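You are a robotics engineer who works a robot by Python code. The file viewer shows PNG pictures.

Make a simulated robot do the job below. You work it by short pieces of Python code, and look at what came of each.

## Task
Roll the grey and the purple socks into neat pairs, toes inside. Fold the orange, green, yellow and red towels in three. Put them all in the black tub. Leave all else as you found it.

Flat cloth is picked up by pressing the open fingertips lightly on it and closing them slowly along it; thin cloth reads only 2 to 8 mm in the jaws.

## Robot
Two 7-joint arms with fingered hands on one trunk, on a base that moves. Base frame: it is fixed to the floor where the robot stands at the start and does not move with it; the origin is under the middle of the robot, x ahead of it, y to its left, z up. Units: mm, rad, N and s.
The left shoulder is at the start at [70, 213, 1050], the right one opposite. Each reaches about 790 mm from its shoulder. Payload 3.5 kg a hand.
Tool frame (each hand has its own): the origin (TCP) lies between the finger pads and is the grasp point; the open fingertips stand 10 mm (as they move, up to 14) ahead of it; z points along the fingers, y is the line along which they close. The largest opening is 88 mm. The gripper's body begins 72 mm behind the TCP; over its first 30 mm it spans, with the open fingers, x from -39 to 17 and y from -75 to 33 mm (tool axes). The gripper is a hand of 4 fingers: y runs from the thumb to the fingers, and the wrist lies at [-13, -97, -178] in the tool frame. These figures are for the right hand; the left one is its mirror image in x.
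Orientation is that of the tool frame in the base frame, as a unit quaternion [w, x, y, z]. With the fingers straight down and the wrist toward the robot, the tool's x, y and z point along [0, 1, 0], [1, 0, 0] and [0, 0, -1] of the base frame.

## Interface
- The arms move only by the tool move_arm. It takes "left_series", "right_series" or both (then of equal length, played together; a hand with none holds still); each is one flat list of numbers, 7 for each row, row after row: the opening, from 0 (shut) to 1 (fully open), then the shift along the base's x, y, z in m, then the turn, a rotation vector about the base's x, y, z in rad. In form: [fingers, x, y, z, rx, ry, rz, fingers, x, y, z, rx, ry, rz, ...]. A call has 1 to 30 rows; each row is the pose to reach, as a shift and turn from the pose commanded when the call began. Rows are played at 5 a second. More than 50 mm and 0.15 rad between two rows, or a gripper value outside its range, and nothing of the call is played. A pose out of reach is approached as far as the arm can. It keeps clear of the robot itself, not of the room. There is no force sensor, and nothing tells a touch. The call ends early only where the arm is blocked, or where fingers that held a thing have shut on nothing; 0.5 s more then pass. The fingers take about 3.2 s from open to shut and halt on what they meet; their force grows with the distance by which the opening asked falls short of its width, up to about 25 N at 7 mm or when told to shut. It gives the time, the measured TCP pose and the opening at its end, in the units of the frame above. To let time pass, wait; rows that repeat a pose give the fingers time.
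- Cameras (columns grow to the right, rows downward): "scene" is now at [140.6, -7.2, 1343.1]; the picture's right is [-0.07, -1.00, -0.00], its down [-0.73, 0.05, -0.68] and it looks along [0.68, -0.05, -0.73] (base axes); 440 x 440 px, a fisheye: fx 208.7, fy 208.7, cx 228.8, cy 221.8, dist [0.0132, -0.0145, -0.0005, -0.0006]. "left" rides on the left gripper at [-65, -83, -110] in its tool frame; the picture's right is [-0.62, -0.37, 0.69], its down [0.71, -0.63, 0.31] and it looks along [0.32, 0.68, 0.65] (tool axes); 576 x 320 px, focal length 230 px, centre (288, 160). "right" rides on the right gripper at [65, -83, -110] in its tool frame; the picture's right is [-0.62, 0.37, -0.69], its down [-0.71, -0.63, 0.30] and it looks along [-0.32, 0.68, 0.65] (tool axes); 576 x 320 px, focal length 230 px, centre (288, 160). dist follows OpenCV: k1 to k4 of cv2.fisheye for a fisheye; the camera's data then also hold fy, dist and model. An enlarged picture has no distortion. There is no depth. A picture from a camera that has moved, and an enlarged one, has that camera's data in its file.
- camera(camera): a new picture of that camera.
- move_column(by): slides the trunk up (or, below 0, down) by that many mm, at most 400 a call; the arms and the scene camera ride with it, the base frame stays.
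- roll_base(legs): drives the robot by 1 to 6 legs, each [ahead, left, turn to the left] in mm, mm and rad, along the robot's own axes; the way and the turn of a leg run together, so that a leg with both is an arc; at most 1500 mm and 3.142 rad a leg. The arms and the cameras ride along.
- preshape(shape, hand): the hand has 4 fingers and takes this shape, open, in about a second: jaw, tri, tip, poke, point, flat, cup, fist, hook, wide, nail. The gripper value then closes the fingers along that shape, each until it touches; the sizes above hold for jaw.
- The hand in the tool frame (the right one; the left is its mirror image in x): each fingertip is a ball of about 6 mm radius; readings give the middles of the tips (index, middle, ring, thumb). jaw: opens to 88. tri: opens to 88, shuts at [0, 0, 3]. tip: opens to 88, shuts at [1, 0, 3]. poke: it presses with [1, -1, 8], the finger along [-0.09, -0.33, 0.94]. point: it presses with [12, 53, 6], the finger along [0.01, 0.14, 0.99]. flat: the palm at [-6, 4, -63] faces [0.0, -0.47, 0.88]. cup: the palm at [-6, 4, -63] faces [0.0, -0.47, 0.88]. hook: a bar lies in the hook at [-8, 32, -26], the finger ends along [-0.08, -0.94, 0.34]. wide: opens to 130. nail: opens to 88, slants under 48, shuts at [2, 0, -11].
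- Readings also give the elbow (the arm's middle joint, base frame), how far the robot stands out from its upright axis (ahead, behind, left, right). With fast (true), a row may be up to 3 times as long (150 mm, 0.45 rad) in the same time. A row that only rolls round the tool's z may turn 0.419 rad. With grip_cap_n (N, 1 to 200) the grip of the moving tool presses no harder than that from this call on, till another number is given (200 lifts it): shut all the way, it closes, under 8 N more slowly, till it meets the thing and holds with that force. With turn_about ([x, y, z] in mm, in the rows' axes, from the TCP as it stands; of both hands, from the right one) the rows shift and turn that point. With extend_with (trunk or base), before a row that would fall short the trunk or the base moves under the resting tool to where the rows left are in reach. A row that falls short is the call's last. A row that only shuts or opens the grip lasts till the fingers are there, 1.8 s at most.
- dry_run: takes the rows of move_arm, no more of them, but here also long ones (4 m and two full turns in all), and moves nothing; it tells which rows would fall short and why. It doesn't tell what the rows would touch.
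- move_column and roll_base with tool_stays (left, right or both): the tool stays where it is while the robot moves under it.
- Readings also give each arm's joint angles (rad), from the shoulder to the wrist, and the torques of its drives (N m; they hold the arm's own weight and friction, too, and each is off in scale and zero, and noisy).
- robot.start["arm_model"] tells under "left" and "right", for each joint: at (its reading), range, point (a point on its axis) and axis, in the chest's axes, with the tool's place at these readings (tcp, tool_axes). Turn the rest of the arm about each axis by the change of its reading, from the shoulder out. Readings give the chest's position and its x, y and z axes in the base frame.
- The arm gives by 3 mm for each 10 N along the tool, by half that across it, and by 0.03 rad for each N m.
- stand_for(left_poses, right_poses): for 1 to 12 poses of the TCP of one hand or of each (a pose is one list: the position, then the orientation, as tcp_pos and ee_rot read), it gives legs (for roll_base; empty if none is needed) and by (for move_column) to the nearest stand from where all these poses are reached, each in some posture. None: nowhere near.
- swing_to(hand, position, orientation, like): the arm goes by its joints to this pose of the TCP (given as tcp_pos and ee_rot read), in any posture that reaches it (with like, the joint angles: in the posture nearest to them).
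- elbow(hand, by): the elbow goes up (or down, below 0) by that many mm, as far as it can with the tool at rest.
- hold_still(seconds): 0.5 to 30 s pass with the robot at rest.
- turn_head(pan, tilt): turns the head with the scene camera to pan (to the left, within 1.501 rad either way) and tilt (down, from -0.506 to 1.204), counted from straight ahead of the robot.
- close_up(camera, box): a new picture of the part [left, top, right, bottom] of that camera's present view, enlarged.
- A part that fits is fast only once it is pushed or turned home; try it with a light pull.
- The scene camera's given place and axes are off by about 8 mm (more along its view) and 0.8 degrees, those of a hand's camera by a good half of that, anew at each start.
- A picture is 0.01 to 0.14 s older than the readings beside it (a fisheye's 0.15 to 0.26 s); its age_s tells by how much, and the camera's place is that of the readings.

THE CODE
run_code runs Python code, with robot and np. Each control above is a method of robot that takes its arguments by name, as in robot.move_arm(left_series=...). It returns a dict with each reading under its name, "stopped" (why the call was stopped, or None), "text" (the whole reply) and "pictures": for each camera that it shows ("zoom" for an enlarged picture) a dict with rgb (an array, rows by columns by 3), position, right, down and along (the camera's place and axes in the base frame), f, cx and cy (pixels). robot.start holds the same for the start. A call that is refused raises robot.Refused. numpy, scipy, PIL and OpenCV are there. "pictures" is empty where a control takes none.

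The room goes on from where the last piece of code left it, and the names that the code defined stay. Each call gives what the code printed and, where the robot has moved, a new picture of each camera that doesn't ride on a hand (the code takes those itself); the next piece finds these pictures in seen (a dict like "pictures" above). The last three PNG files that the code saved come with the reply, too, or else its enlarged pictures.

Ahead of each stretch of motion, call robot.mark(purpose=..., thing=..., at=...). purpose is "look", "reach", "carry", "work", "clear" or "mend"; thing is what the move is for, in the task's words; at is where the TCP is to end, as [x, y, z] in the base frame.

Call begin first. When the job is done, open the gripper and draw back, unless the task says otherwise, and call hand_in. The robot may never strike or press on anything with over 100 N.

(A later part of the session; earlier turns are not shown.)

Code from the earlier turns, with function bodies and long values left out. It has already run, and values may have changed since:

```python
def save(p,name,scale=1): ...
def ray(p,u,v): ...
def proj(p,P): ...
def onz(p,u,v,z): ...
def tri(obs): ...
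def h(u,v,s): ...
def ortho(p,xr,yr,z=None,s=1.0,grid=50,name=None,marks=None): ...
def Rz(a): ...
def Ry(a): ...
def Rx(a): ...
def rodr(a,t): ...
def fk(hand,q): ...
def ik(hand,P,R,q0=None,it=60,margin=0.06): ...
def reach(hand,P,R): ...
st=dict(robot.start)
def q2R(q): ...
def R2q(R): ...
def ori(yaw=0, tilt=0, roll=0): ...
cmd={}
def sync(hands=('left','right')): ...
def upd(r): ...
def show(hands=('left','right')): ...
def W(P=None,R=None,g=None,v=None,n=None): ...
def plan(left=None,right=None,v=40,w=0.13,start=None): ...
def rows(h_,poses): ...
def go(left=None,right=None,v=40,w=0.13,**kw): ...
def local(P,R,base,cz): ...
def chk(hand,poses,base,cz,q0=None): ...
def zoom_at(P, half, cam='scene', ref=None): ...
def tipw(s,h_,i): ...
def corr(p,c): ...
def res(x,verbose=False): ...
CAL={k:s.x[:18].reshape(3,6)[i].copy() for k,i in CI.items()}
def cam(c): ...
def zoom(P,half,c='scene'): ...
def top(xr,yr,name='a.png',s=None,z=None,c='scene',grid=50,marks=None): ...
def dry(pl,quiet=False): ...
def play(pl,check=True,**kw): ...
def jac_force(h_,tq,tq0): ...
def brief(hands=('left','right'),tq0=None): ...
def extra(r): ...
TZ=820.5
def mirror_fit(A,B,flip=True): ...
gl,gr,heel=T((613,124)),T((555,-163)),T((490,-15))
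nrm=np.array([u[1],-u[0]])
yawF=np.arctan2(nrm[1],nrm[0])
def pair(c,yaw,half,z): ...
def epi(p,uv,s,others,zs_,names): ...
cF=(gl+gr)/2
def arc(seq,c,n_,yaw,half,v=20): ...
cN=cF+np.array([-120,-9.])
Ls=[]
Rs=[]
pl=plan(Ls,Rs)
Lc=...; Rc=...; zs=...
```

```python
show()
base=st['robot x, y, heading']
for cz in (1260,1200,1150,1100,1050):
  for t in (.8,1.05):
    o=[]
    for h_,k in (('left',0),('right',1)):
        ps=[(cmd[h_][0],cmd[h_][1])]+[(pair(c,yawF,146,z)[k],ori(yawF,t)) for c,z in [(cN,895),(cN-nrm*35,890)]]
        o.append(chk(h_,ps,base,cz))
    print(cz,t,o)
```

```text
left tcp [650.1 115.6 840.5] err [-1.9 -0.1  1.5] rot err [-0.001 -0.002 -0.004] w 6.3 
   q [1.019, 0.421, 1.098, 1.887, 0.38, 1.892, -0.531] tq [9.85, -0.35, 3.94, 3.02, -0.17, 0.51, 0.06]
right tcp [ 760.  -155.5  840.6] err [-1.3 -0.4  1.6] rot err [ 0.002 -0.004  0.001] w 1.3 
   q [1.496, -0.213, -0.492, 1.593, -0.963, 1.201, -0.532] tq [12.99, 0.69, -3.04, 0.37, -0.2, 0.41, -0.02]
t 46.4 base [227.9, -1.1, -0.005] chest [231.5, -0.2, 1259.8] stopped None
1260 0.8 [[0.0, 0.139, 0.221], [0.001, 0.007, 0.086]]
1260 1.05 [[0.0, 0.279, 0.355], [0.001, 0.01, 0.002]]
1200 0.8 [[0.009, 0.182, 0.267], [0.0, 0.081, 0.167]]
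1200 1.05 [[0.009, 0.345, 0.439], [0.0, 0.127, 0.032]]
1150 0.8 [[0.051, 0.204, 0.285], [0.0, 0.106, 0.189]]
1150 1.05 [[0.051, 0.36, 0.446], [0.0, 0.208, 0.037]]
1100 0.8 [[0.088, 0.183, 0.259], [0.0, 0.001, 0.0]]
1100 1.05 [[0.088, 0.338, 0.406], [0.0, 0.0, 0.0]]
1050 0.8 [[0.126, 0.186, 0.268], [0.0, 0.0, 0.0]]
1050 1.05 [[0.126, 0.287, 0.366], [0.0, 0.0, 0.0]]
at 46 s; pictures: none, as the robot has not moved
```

```python
def relplan(yl,tl,tr):
    Ls=[];Rs=[]
    for c,z,g,n,k in [(cN+nrm*12,905,0,1,1),(cN+nrm*0,902,0.15,2,1),(cN-nrm*22,900,0.45,4,.9),(cN-nrm*22,940,0.55,3,.5)]:
        a,b=pair(c,yawF,146,z); Ls.append(W(a,ori(yl,tl*k),g,v=15,n=n)); Rs.append(W(b,ori(yawF,tr*k),g,v=15,n=n))
    return plan(Ls,Rs)
for yl,tl,tr in [(.384,.65,.8),(.1,.8,.8),(-.1,.8,.8),(-.1,.95,.9),(-.3,.95,.8),(0,.7,.8)]:
    print(yl,tl,tr,end=' '); dry(relplan(yl,tl,tr))
```

```text
0.384 0.65 0.8 DRY: left hand would fall short: row 8, 9, 10, 11 (row 8: joint 6 at its end (1 is at the shoulder); short by 5.0 mm and 0.0 rad; another posture of the arm reaches the last pose; with extend_with the robot looks for a place from which the rows are in reach) | right hand would fall short: row 7, 8, 9, 10, 11, 12 (row 7: the arm would meet the robot's body; short by 6.0 mm and 0.0 rad; another posture of the arm reaches the last pose; with extend_with the robot looks for a place from which the rows are in reach)
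0.1 0.8 0.8 DRY: right hand would fall short: row 7, 8, 9, 10, 11, 12 (row 7: the arm would meet the robot's body; short by 6.0 mm and 0.0 rad; another posture of the arm reaches the last pose; with extend_with the robot looks for a place from which the rows are in reach)
-0.1 0.8 0.8 DRY: right hand would fall short: row 7, 8, 9, 10, 11, 12 (row 7: the arm would meet the robot's body; short by 6.0 mm and 0.0 rad; another posture of the arm reaches the last pose; with extend_with the robot looks for a place from which the rows are in reach)
-0.1 0.95 0.9 DRY: left hand would fall short: row 6, 7, 8, 9, 10, 11, 12 (row 6: joint 6 at its end (1 is at the shoulder); short by 11.0 mm and 0.105 rad; another posture of the arm reaches the last pose; with extend_with the robot looks for a place from which the rows are in reach) | right hand would fall short: row 7, 8, 9, 10, 11, 12, 13, 14, 15 (row 7: the arm would meet the robot's body; short by 5.0 mm and 0.0 rad; another posture of the arm reaches the last pose; with extend_with the robot looks for a place from which the rows are in reach)
-0.3 0.95 0.8 DRY: left hand would fall short: row 7, 8, 9, 10, 11, 12, 13 (row 7: joint 6 at its end (1 is at the shoulder); short by 8.0 mm and 0.087 rad; another posture of the arm reaches the last pose; with extend_with the robot looks for a place from which the rows are in reach) | right hand would fall short: row 9, 10, 11, 12, 13, 14 (row 9: the arm would meet the robot's body; short by 6.0 mm and 0.0 rad; another posture of the arm reaches the last pose; with extend_with the robot looks for a place from which the rows are in reach)
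0 0.7 0.8 DRY: right hand would fall short: row 7, 8, 9, 10, 11, 12 (row 7: the arm would meet the robot's body; short by 6.0 mm and 0.0 rad; another posture of the arm reaches the last pose; with extend_with the robot looks for a place from which the rows are in reach)
at 46 s; pictures: scene
```

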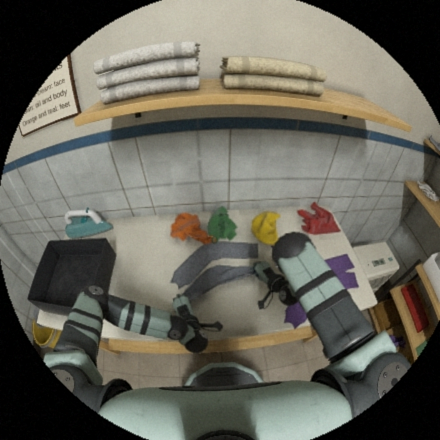

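```python
def relplan(yl,tl,yr,tr):
    Ls=[];Rs=[]
    for c,z,g,n,k in [(cN+nrm*12,905,0,1,1),(cN+nrm*0,902,0.15,2,1),(cN-nrm*22,900,0.45,4,.9),(cN-nrm*22,940,0.55,3,.5)]:
        a,b=pair(c,yawF,146,z); Ls.append(W(a,ori(yl,tl*k),g,v=15,n=n)); Rs.append(W(b,ori(yr,tr*k),g,v=15,n=n))
    return plan(Ls,Rs)
for yr,tr in [(.55,.95),(.7,.95),(.55,.8),(.7,.8),(.55,.7)]:
    pl=relplan(.1,.8,yr,tr)
    print(yr,tr)
    if dry(pl):
        robot.mark(purpose='clear',thing='near grey sock',at=list(pl['left'][-1][0]))
        play(pl); brief()
        zs=zoom([750,0,830],(170,220)); Lc=cam('left');Rc=cam('right')
        save(Lc,'l.png',1.5);save(Rc,'r.png',1.5); ortho(zs,(580,960),(-270,230),s=2,name='a.png'); break
```

```text
0.55 0.95
DRY: every row is in reach
left cmd z 940.0 err [-2.6  0.   2. ] w 43.5 tips z [2.8 3.3 0.4 1.5] y [ 29.5  28.7  29.5 -28.4] 
right cmd z 940.0 err [-1.5  0.2  1.6] w 42.6 tips z [ 2.8  3.5 -0.3  1.7] y [ 28.8  29.5  30.1 -29.2]
at 51 s; pictures: scene, l.png, r.png, a.png
```

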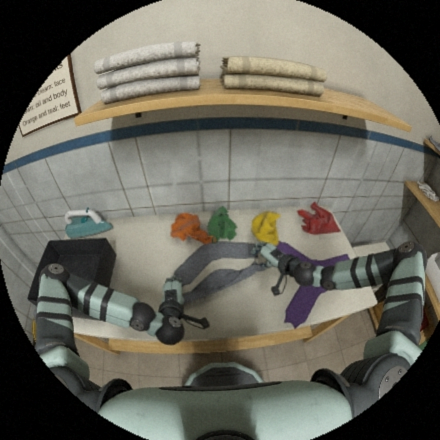

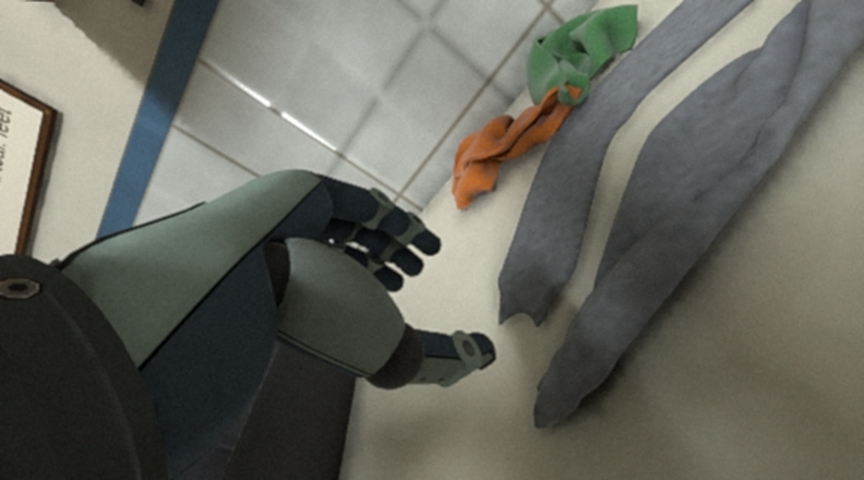

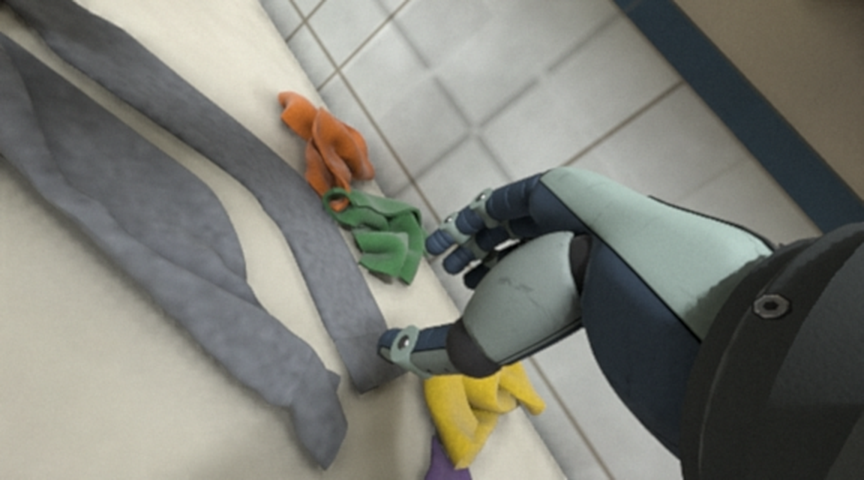

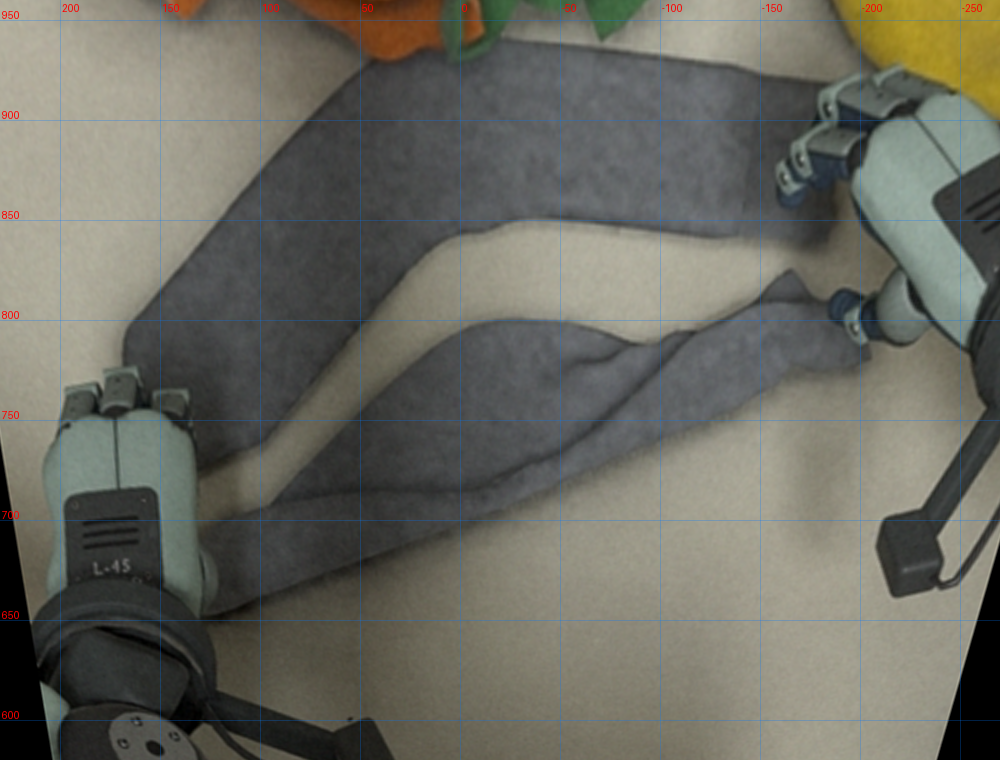

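```python
r=robot.close_up(camera='right',box=[110,170,270,320]); save(r['pictures']['zoom'],'r.png',1.7)
r=robot.close_up(camera='left',box=[320,140,480,300]); save(r['pictures']['zoom'],'l.png',1.7)
z=zoom([760,-120,830],(70,100)); save(z,'a.png',2)
```

```text
at 51 s; pictures: r.png, l.png, a.png
```

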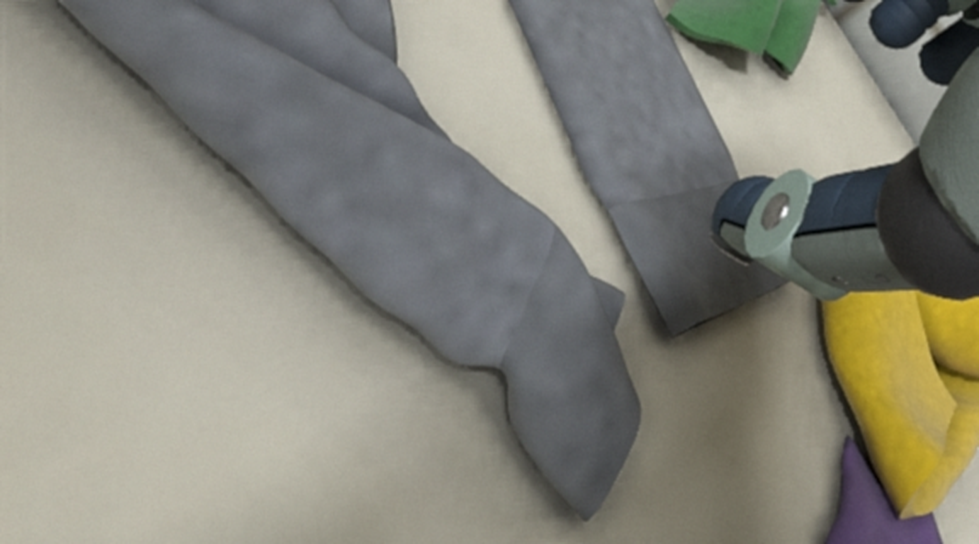

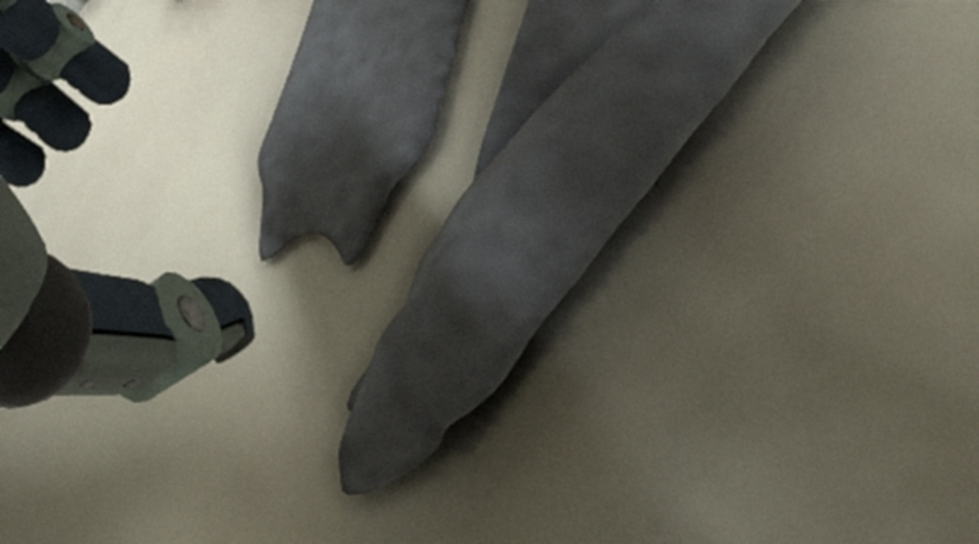

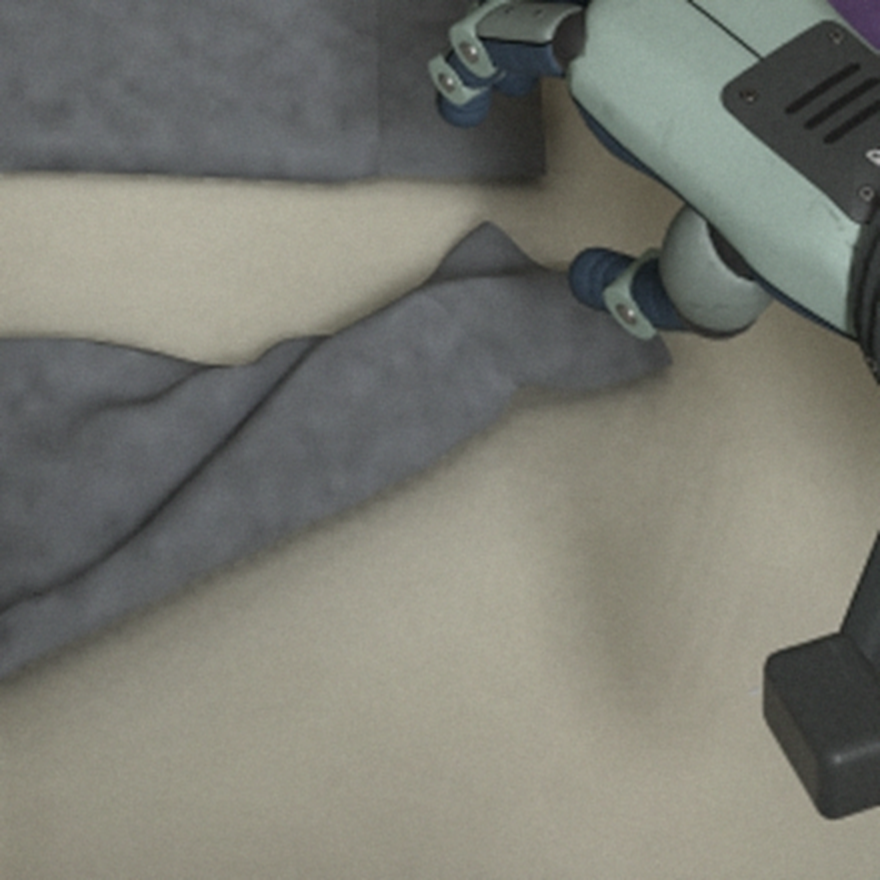

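```python
Lc=cam('left');Rc=cam('right')
zl=corr(robot.close_up(camera='left',box=[330,190,430,300])['pictures']['zoom'],CAL['left'])
ortho(zl,(590,760),(40,230),z=822,s=4.5,name='l.png',grid=25)
zr=corr(robot.close_up(camera='right',box=[150,200,260,320])['pictures']['zoom'],CAL['right'])
ortho(zr,(720,880),(-250,-70),z=822,s=4.5,name='r.png',grid=25)
z=zoom([790,-160,822],(80,90));ortho(z,(720,880),(-250,-70),z=822,s=4.5,name='a.png',grid=25);
```

```text
at 51 s; pictures: l.png, r.png, a.png
```

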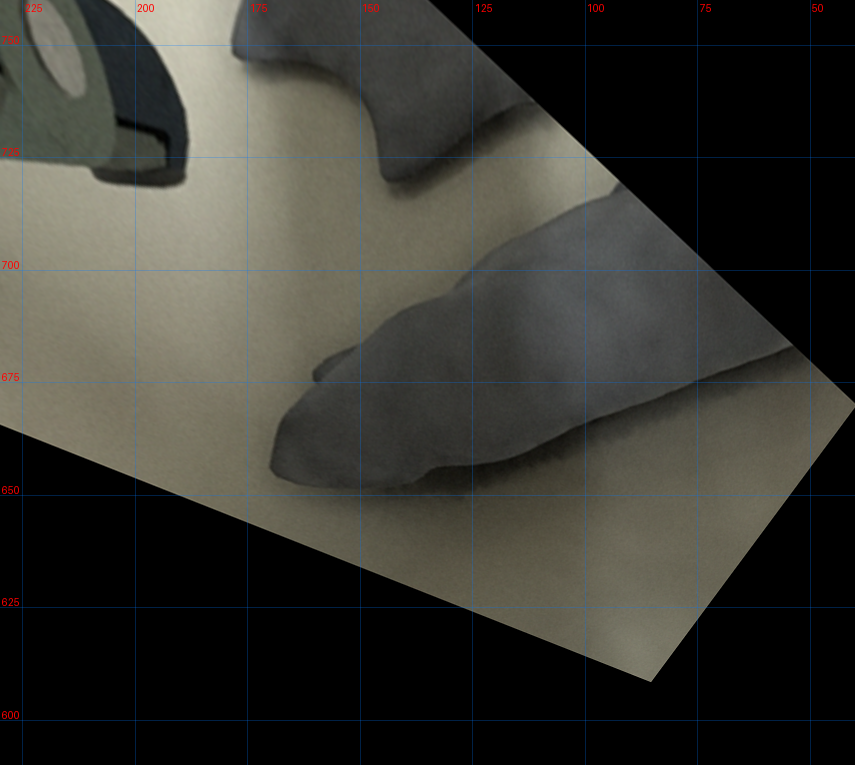

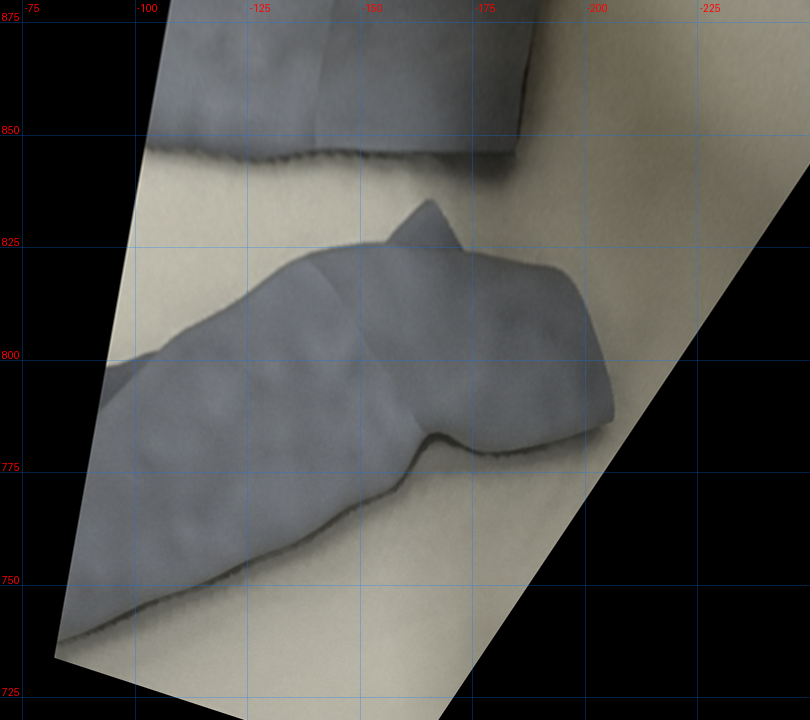

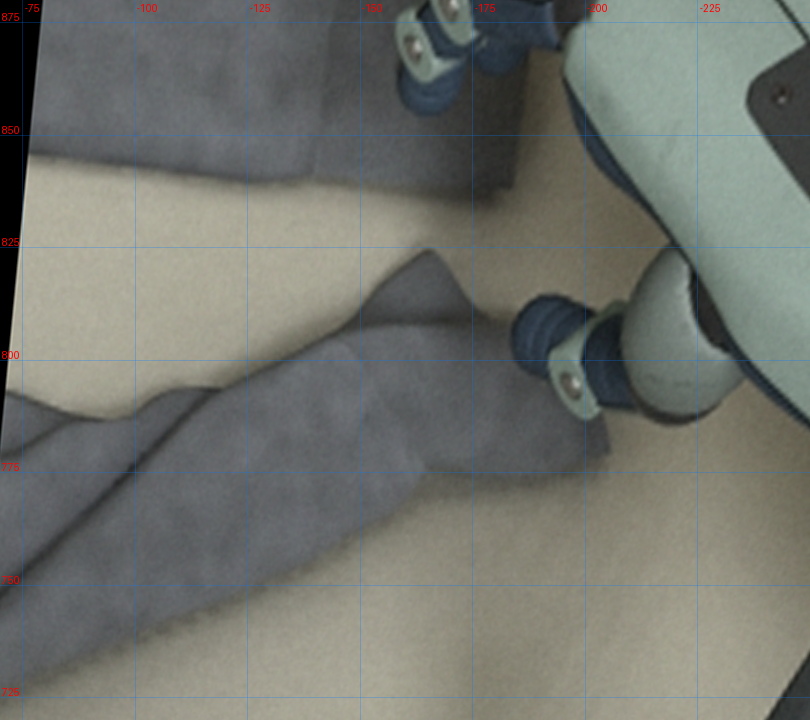

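```python
robot.mark(purpose='mend',thing='near grey sock',at=[675,143,830])
pl=plan(left=[W([672,140,900],ori(.35,.1),.32,v=20),W([676,142,866],ori(.4),.3,v=15)],right=[W([800,-160,900],ori(.15,.3),.32,v=20),W([812,-163,866],ori(0),.3,v=15)])
play(pl); brief()
def tips(h_): return [tipw(st,h_,i) for i in range(4)]
def handtop(h_,half=80,z=None,name=None,s=4.5,c=None,grid=25):
    c=cmd[h_][0] if c is None else c; z=TZ+1 if z is None else z
    p=cam(h_); ortho(p,(c[0]-half,c[0]+half),(c[1]-half,c[1]+half),z=z,s=s,name=name or h_[0]+'.png',grid=grid,marks=tips(h_)); return p
Lc=handtop('left');Rc=handtop('right')
z=zoom([680,130,822],(70,80));ortho(z,(600,760),(60,220),z=822,s=4.5,name='a.png',grid=25,marks=tips('left'));
```

```text
left cmd z 866.0 err [-1.1 -0.1  0.9] w 27.3 tips z [ 2.7  3.3 -0.5  2.6] y [ 18.8  19.   19.3 -19.1] 
right cmd z 866.0 err [-1.5  0.1  0.8] w 28.3 tips z [3.3 2.9 0.2 2.2] y [ 18.5  19.7  19.4 -19.5]
at 53 s; pictures: scene, l.png, r.png, a.png
```

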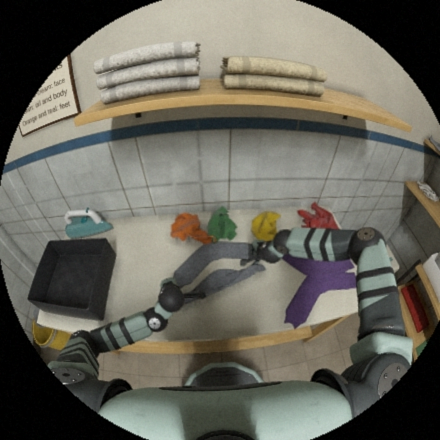

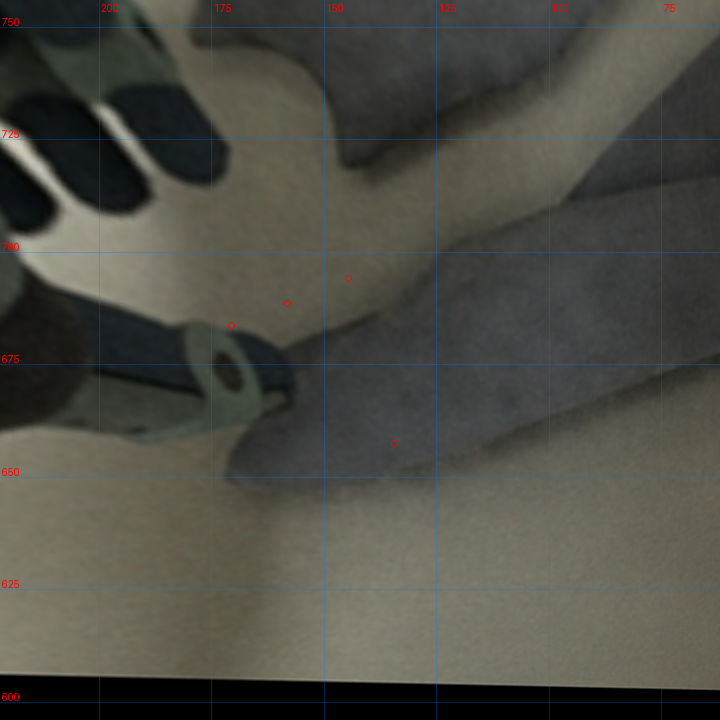

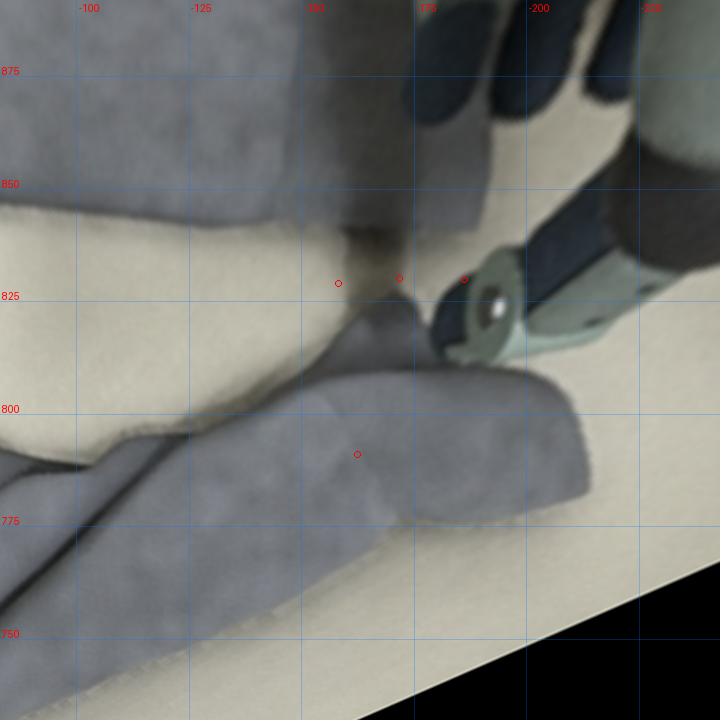

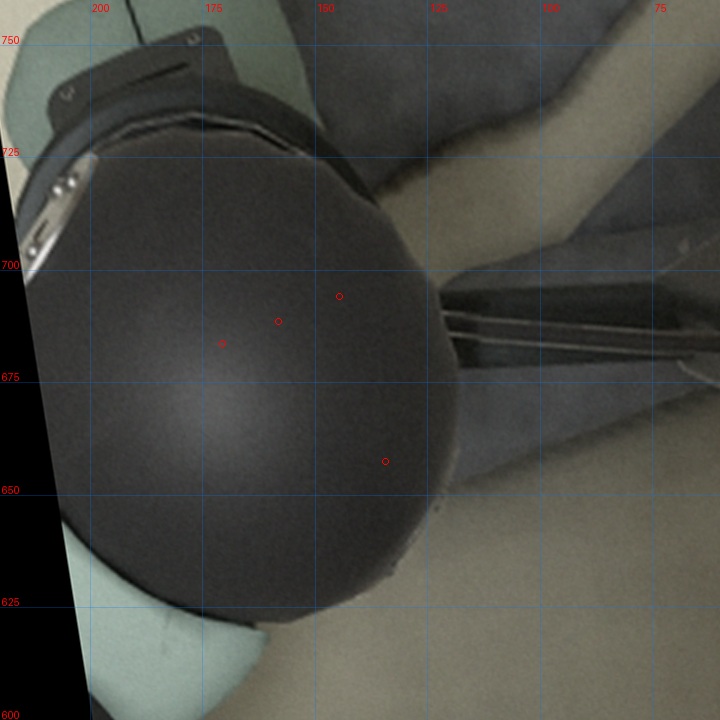

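```python
go(left=[W([682,137,840],g=.22,v=12),W([682,137,829],v=5),W(g=0,n=5)],right=[W([813,-166,840],g=.28,v=12),W([813,-166,828],v=5),W(g=0,n=5)],grip_cap_n=12); brief()
go(left=[W([678,135,860],v=12)],right=[W([808,-168,860],v=12)]); brief()
save(cam('left'),'l.png',1.5);save(cam('right'),'r.png',1.5)
```

```text
left cmd z 829.0 err [-1.  -0.6  3. ] w 6.5 tips z [3.4 3.3 1.3 0.1] y [10.   7.2  2.3 -2.5] 
right cmd z 828.0 err [-0.9 -0.7  1.3] w 8.7 tips z [ 2.8  1.5  0.  -0.2] y [ 8.8  7.5  6.2 -3. ] 
left cmd z 860.0 err [-1.3  0.   1.9] w 6.1 tips z [3.2 3.3 1.3 0.1] y [ 9.4  7.2  2.3 -2.5] 
right cmd z 860.0 err [-0.8 -0.1  0.4] w 8.8 tips z [ 2.8  1.5  0.  -0.2] y [ 8.8  7.5  6.2 -3. ]
at 59 s; pictures: scene, l.png, r.png
```

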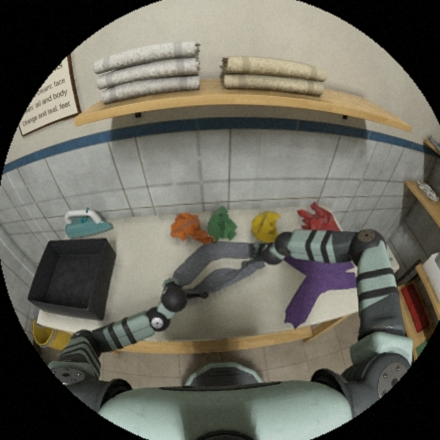

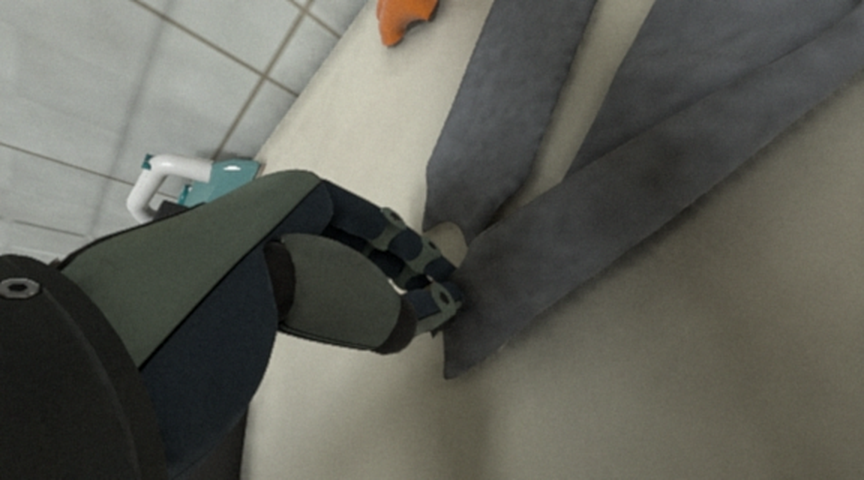

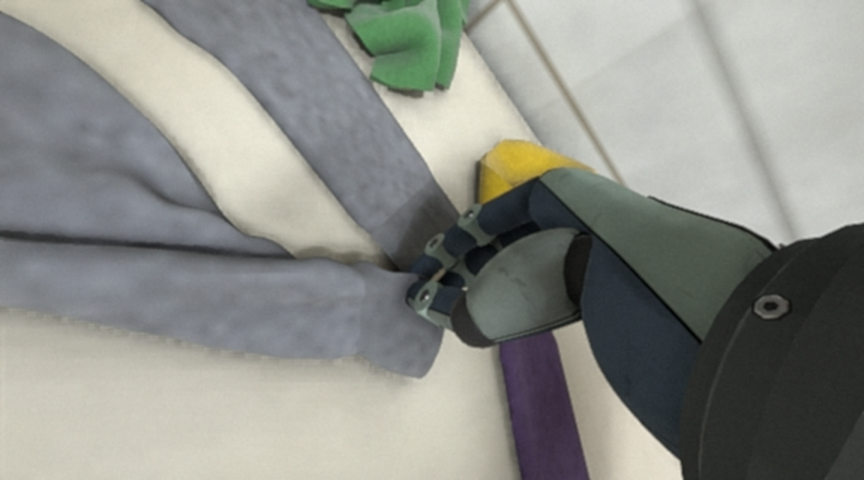

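```python
pl=plan(left=[W([665,125,890],ori(.35,.15),v=15),W([630,112,880],ori(.3,.3),v=12),W([600,103,860],ori(.25,.3),v=12),W([578,97,842],ori(.2,.3),v=12)],
        right=[W([785,-182,900],ori(.2,.3),v=15),W([745,-196,892],ori(.35,.5),v=12),W([712,-207,865],ori(.45,.5),v=12),W([688,-214,842],ori(.45,.5),v=12)])
if dry(pl):
    play(pl); brief()
    save(cam('left'),'l.png',1.5);save(cam('right'),'r.png',1.5); top((530,900),(-270,200));
```

```text
DRY: every row is in reach
left cmd z 842.0 err [-1.8 -0.5  1.6] w 3.3 tips z [3.2 2.4 0.6 1.6] y [ 9.4  4.8  0.7 -3.1] 
right cmd z 842.0 err [-1.2 -0.6  0.4] w 8.8 tips z [ 2.8  1.5  0.  -0.2] y [ 8.8  7.5  6.2 -3. ]
at 63 s; pictures: scene, l.png, r.png, a.png
```

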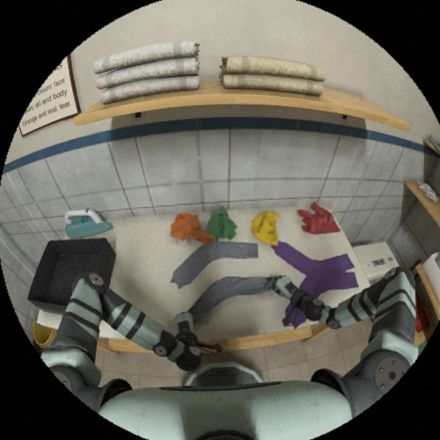

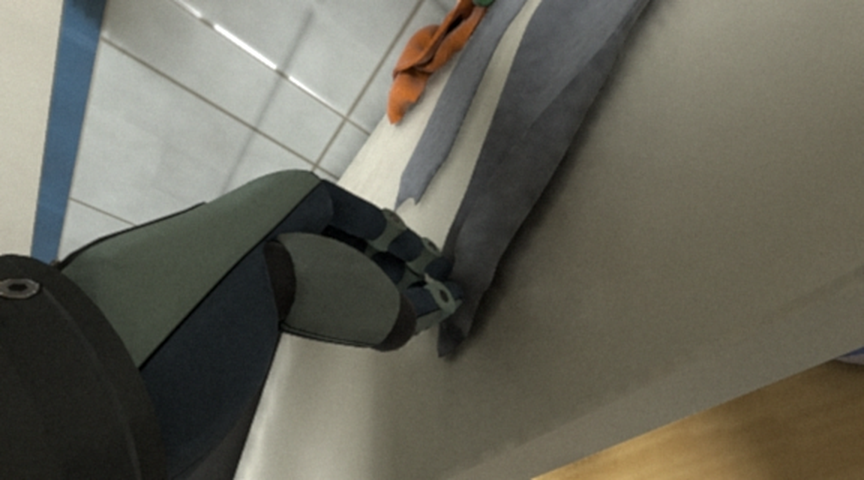

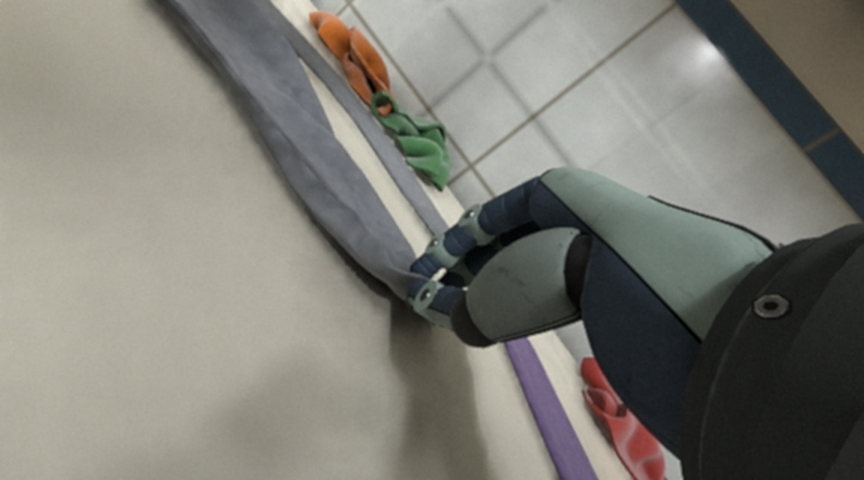

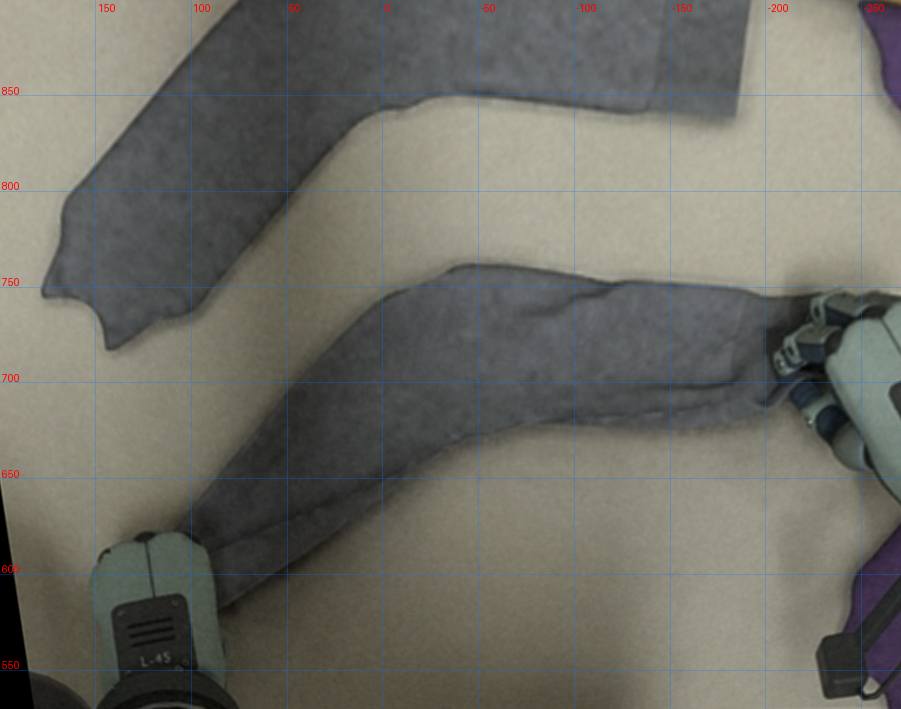

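```python
go(left=[W([576,96,836],g=.05),W([570,95,838],g=.3,n=3),W([600,75,900],ori(.5,.05),g=.1,v=20)],right=[W([686,-215,836],g=.1),W([680,-217,838],g=.35,n=3),W([715,-200,900],ori(.1,0),g=.1,v=20)])
brief(); save(cam('left'),'l.png',1.5);save(cam('right'),'r.png',1.5); top((530,900),(-270,200));
```

```text
left cmd z 900.0 err [-1.5 -0.2  1.6] w 9.4 tips z [3.1 2.5 0.1 3.4] y [  9.4  10.6  11.2 -10.8] 
right cmd z 900.0 err [-1.6 -0.4  0.4] w 9.8 tips z [ 1.4  1.8 -0.1  0.1] y [ 7.   9.2 11.3 -1.8]
at 66 s; pictures: scene, l.png, r.png, a.png
```

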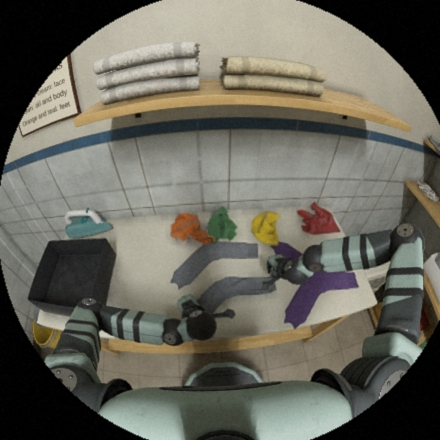

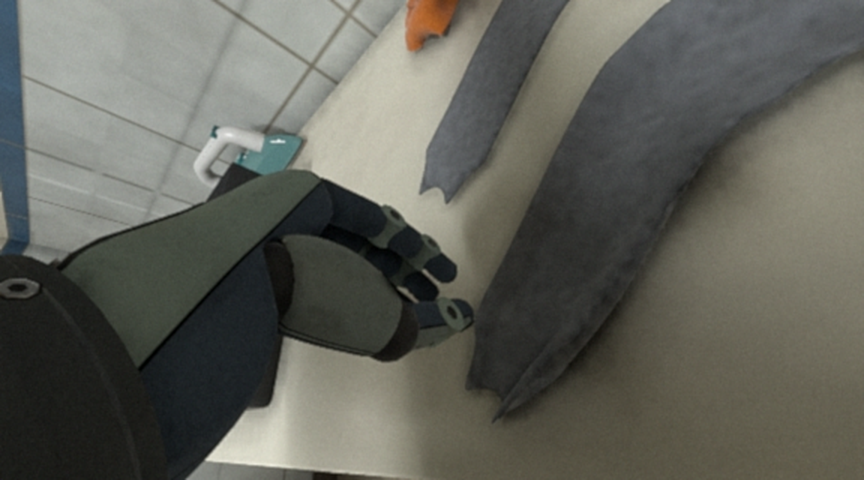

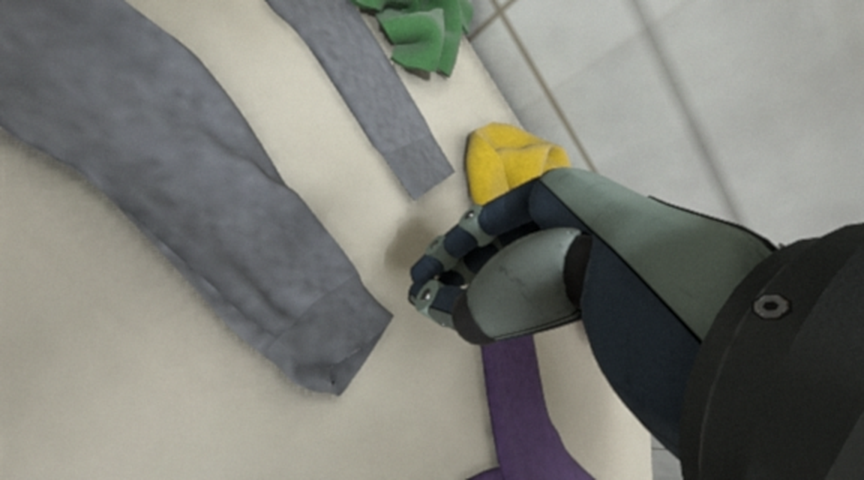

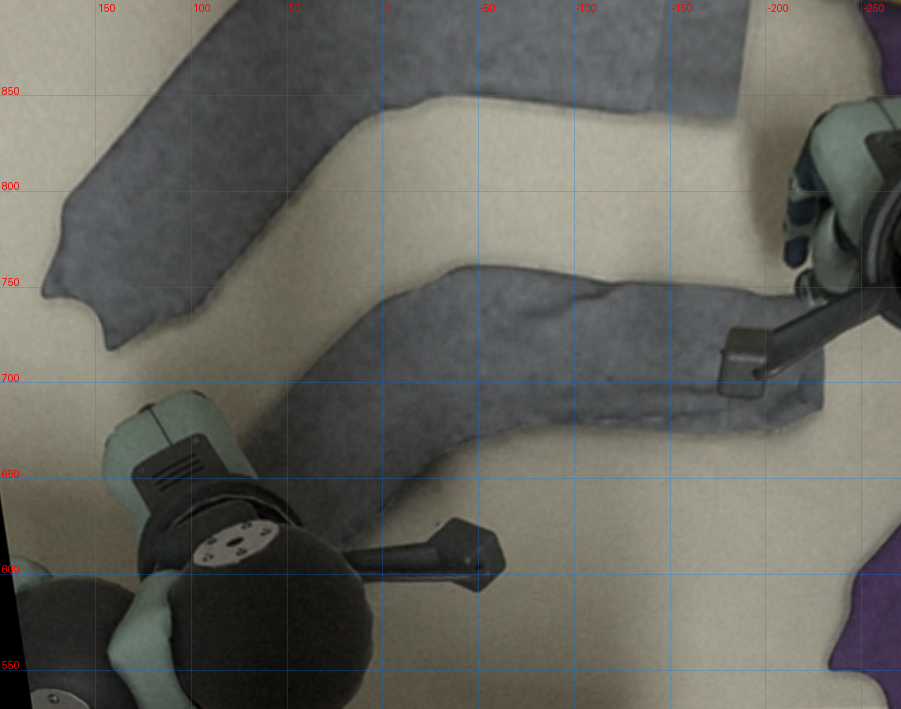

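```python
Lc=handtop('left',half=120,s=3.5,c=[630,40]);Rc=handtop('right',half=120,s=3.5,c=[720,-150])
```

```text
at 66 s; pictures: l.png, r.png
```

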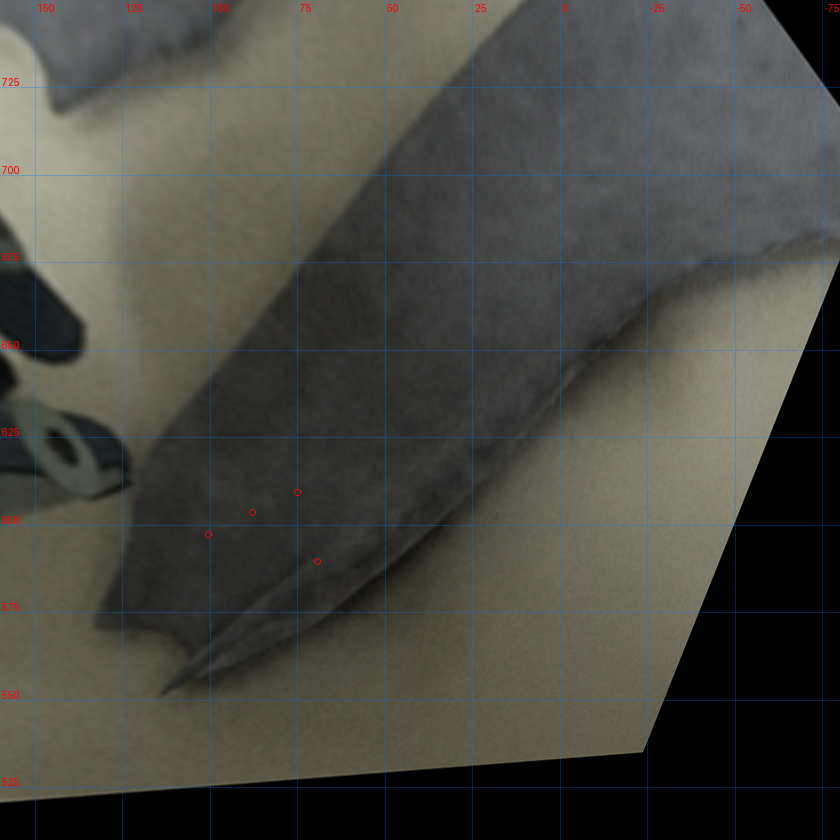

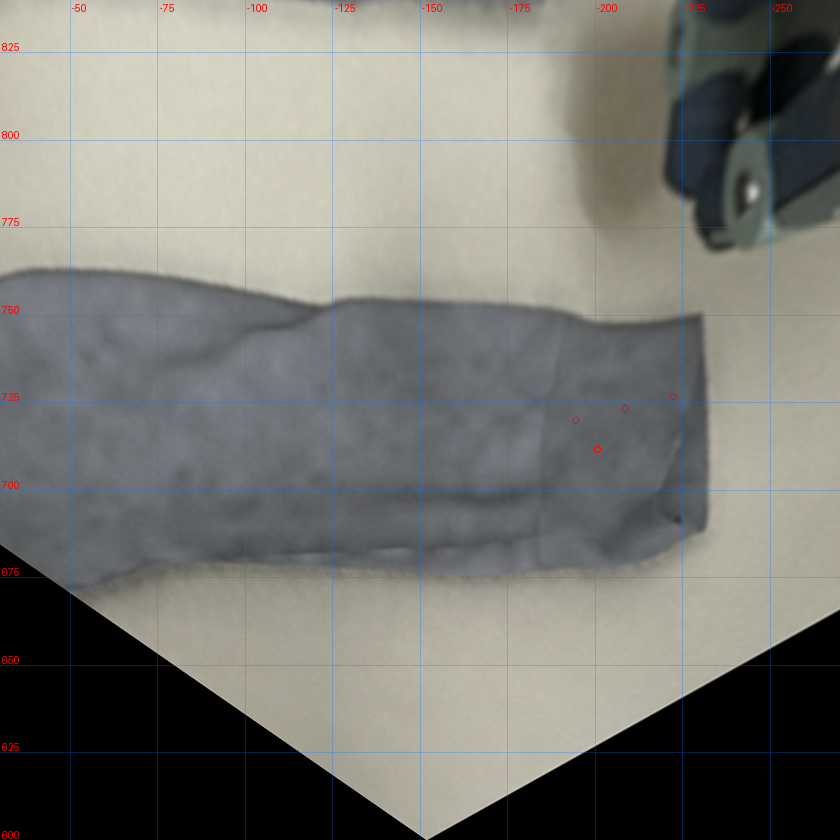

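```python
robot.mark(purpose='work',thing='near grey sock',at=[590,55,829])
def yv(yaw): return np.array([np.cos(yaw),np.sin(yaw),0])
def spread(pin,yaw,g0,g1,z):
    pin=np.r_[pin,z]; a=pin-yv(yaw)*(44*g0+6); b=pin-yv(yaw)*(44*g1+6)
    return [W(a+[0,0,22],ori(yaw),g0,v=25),W(a,v=8),W(b,g=g1,n=int(np.ceil((g1-g0)*17))),W(b+[0,0,45],v=20)]
pl=plan(left=spread([620,84],.7,.08,.75,829),right=spread([728,-200],0.05,.08,.7,828))
play(pl); brief(); save(cam('left'),'l.png',1.5);save(cam('right'),'r.png',1.5); top((530,900),(-270,200));
```

```text
DRY: left hand would fall short: row 20, 21 (row 20: joint 6 at its end (1 is at the shoulder); short by 4.0 mm and 0.0 rad; another posture of the arm reaches the last pose; with extend_with the robot looks for a place from which the rows are in reach)
Traceback (most recent call last):
  File "code39", line 8, in <module>
    play(pl); brief(); save(cam('left'),'l.png',1.5);save(cam('right'),'r.png',1.5); top((530,900),(-270,200));
    ~~~~^^^^
  File "code14", line 13, in play
    if check and not dry(pl,True): raise RuntimeError('would fall short')
                                   ^^^^^^^^^^^^^^^^^^^^^^^^^^^^^^^^^^^^^^
RuntimeError: would fall short
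at 66 s; pictures: scene
```

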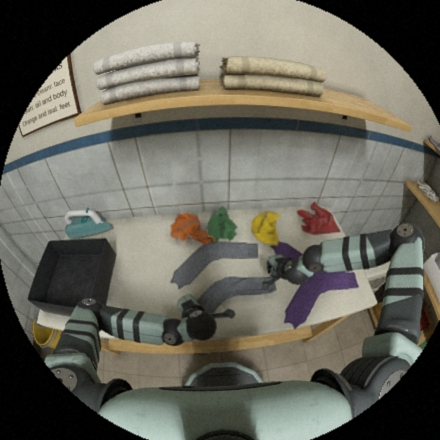

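```python
Ls=spread([620,84],.65,.08,.75,829); Rs=spread([728,-200],0.05,.08,.7,828)
b=Ls[2]['P']; Ls[3]=W(b+[4,4,25],v=15); Ls.append(W([700,140,900],ori(.3),.35,v=35))
b=Rs[2]['P']; Rs[3]=W(b+[4,0,25],v=15); Rs.append(W([810,-185,900],ori(.3),.35,v=35))
pl=plan(Ls,Rs)
play(pl); brief(); save(cam('left'),'l.png',1.5);save(cam('right'),'r.png',1.5); top((530,950),(-270,200));
```

```text
left cmd z 900.0 err [-0.9 -0.7  1.6] w 30.8 tips z [2.9 2.8 1.1 2.1] y [ 22.6  21.   22.3 -22.2] 
right cmd z 900.0 err [-1.3 -0.8 -0.1] w 30.4 tips z [ 2.2  3.2 -0.8  3.8] y [ 20.6  20.7  22.3 -22.4]
at 72 s; pictures: scene, l.png, r.png, a.png
```

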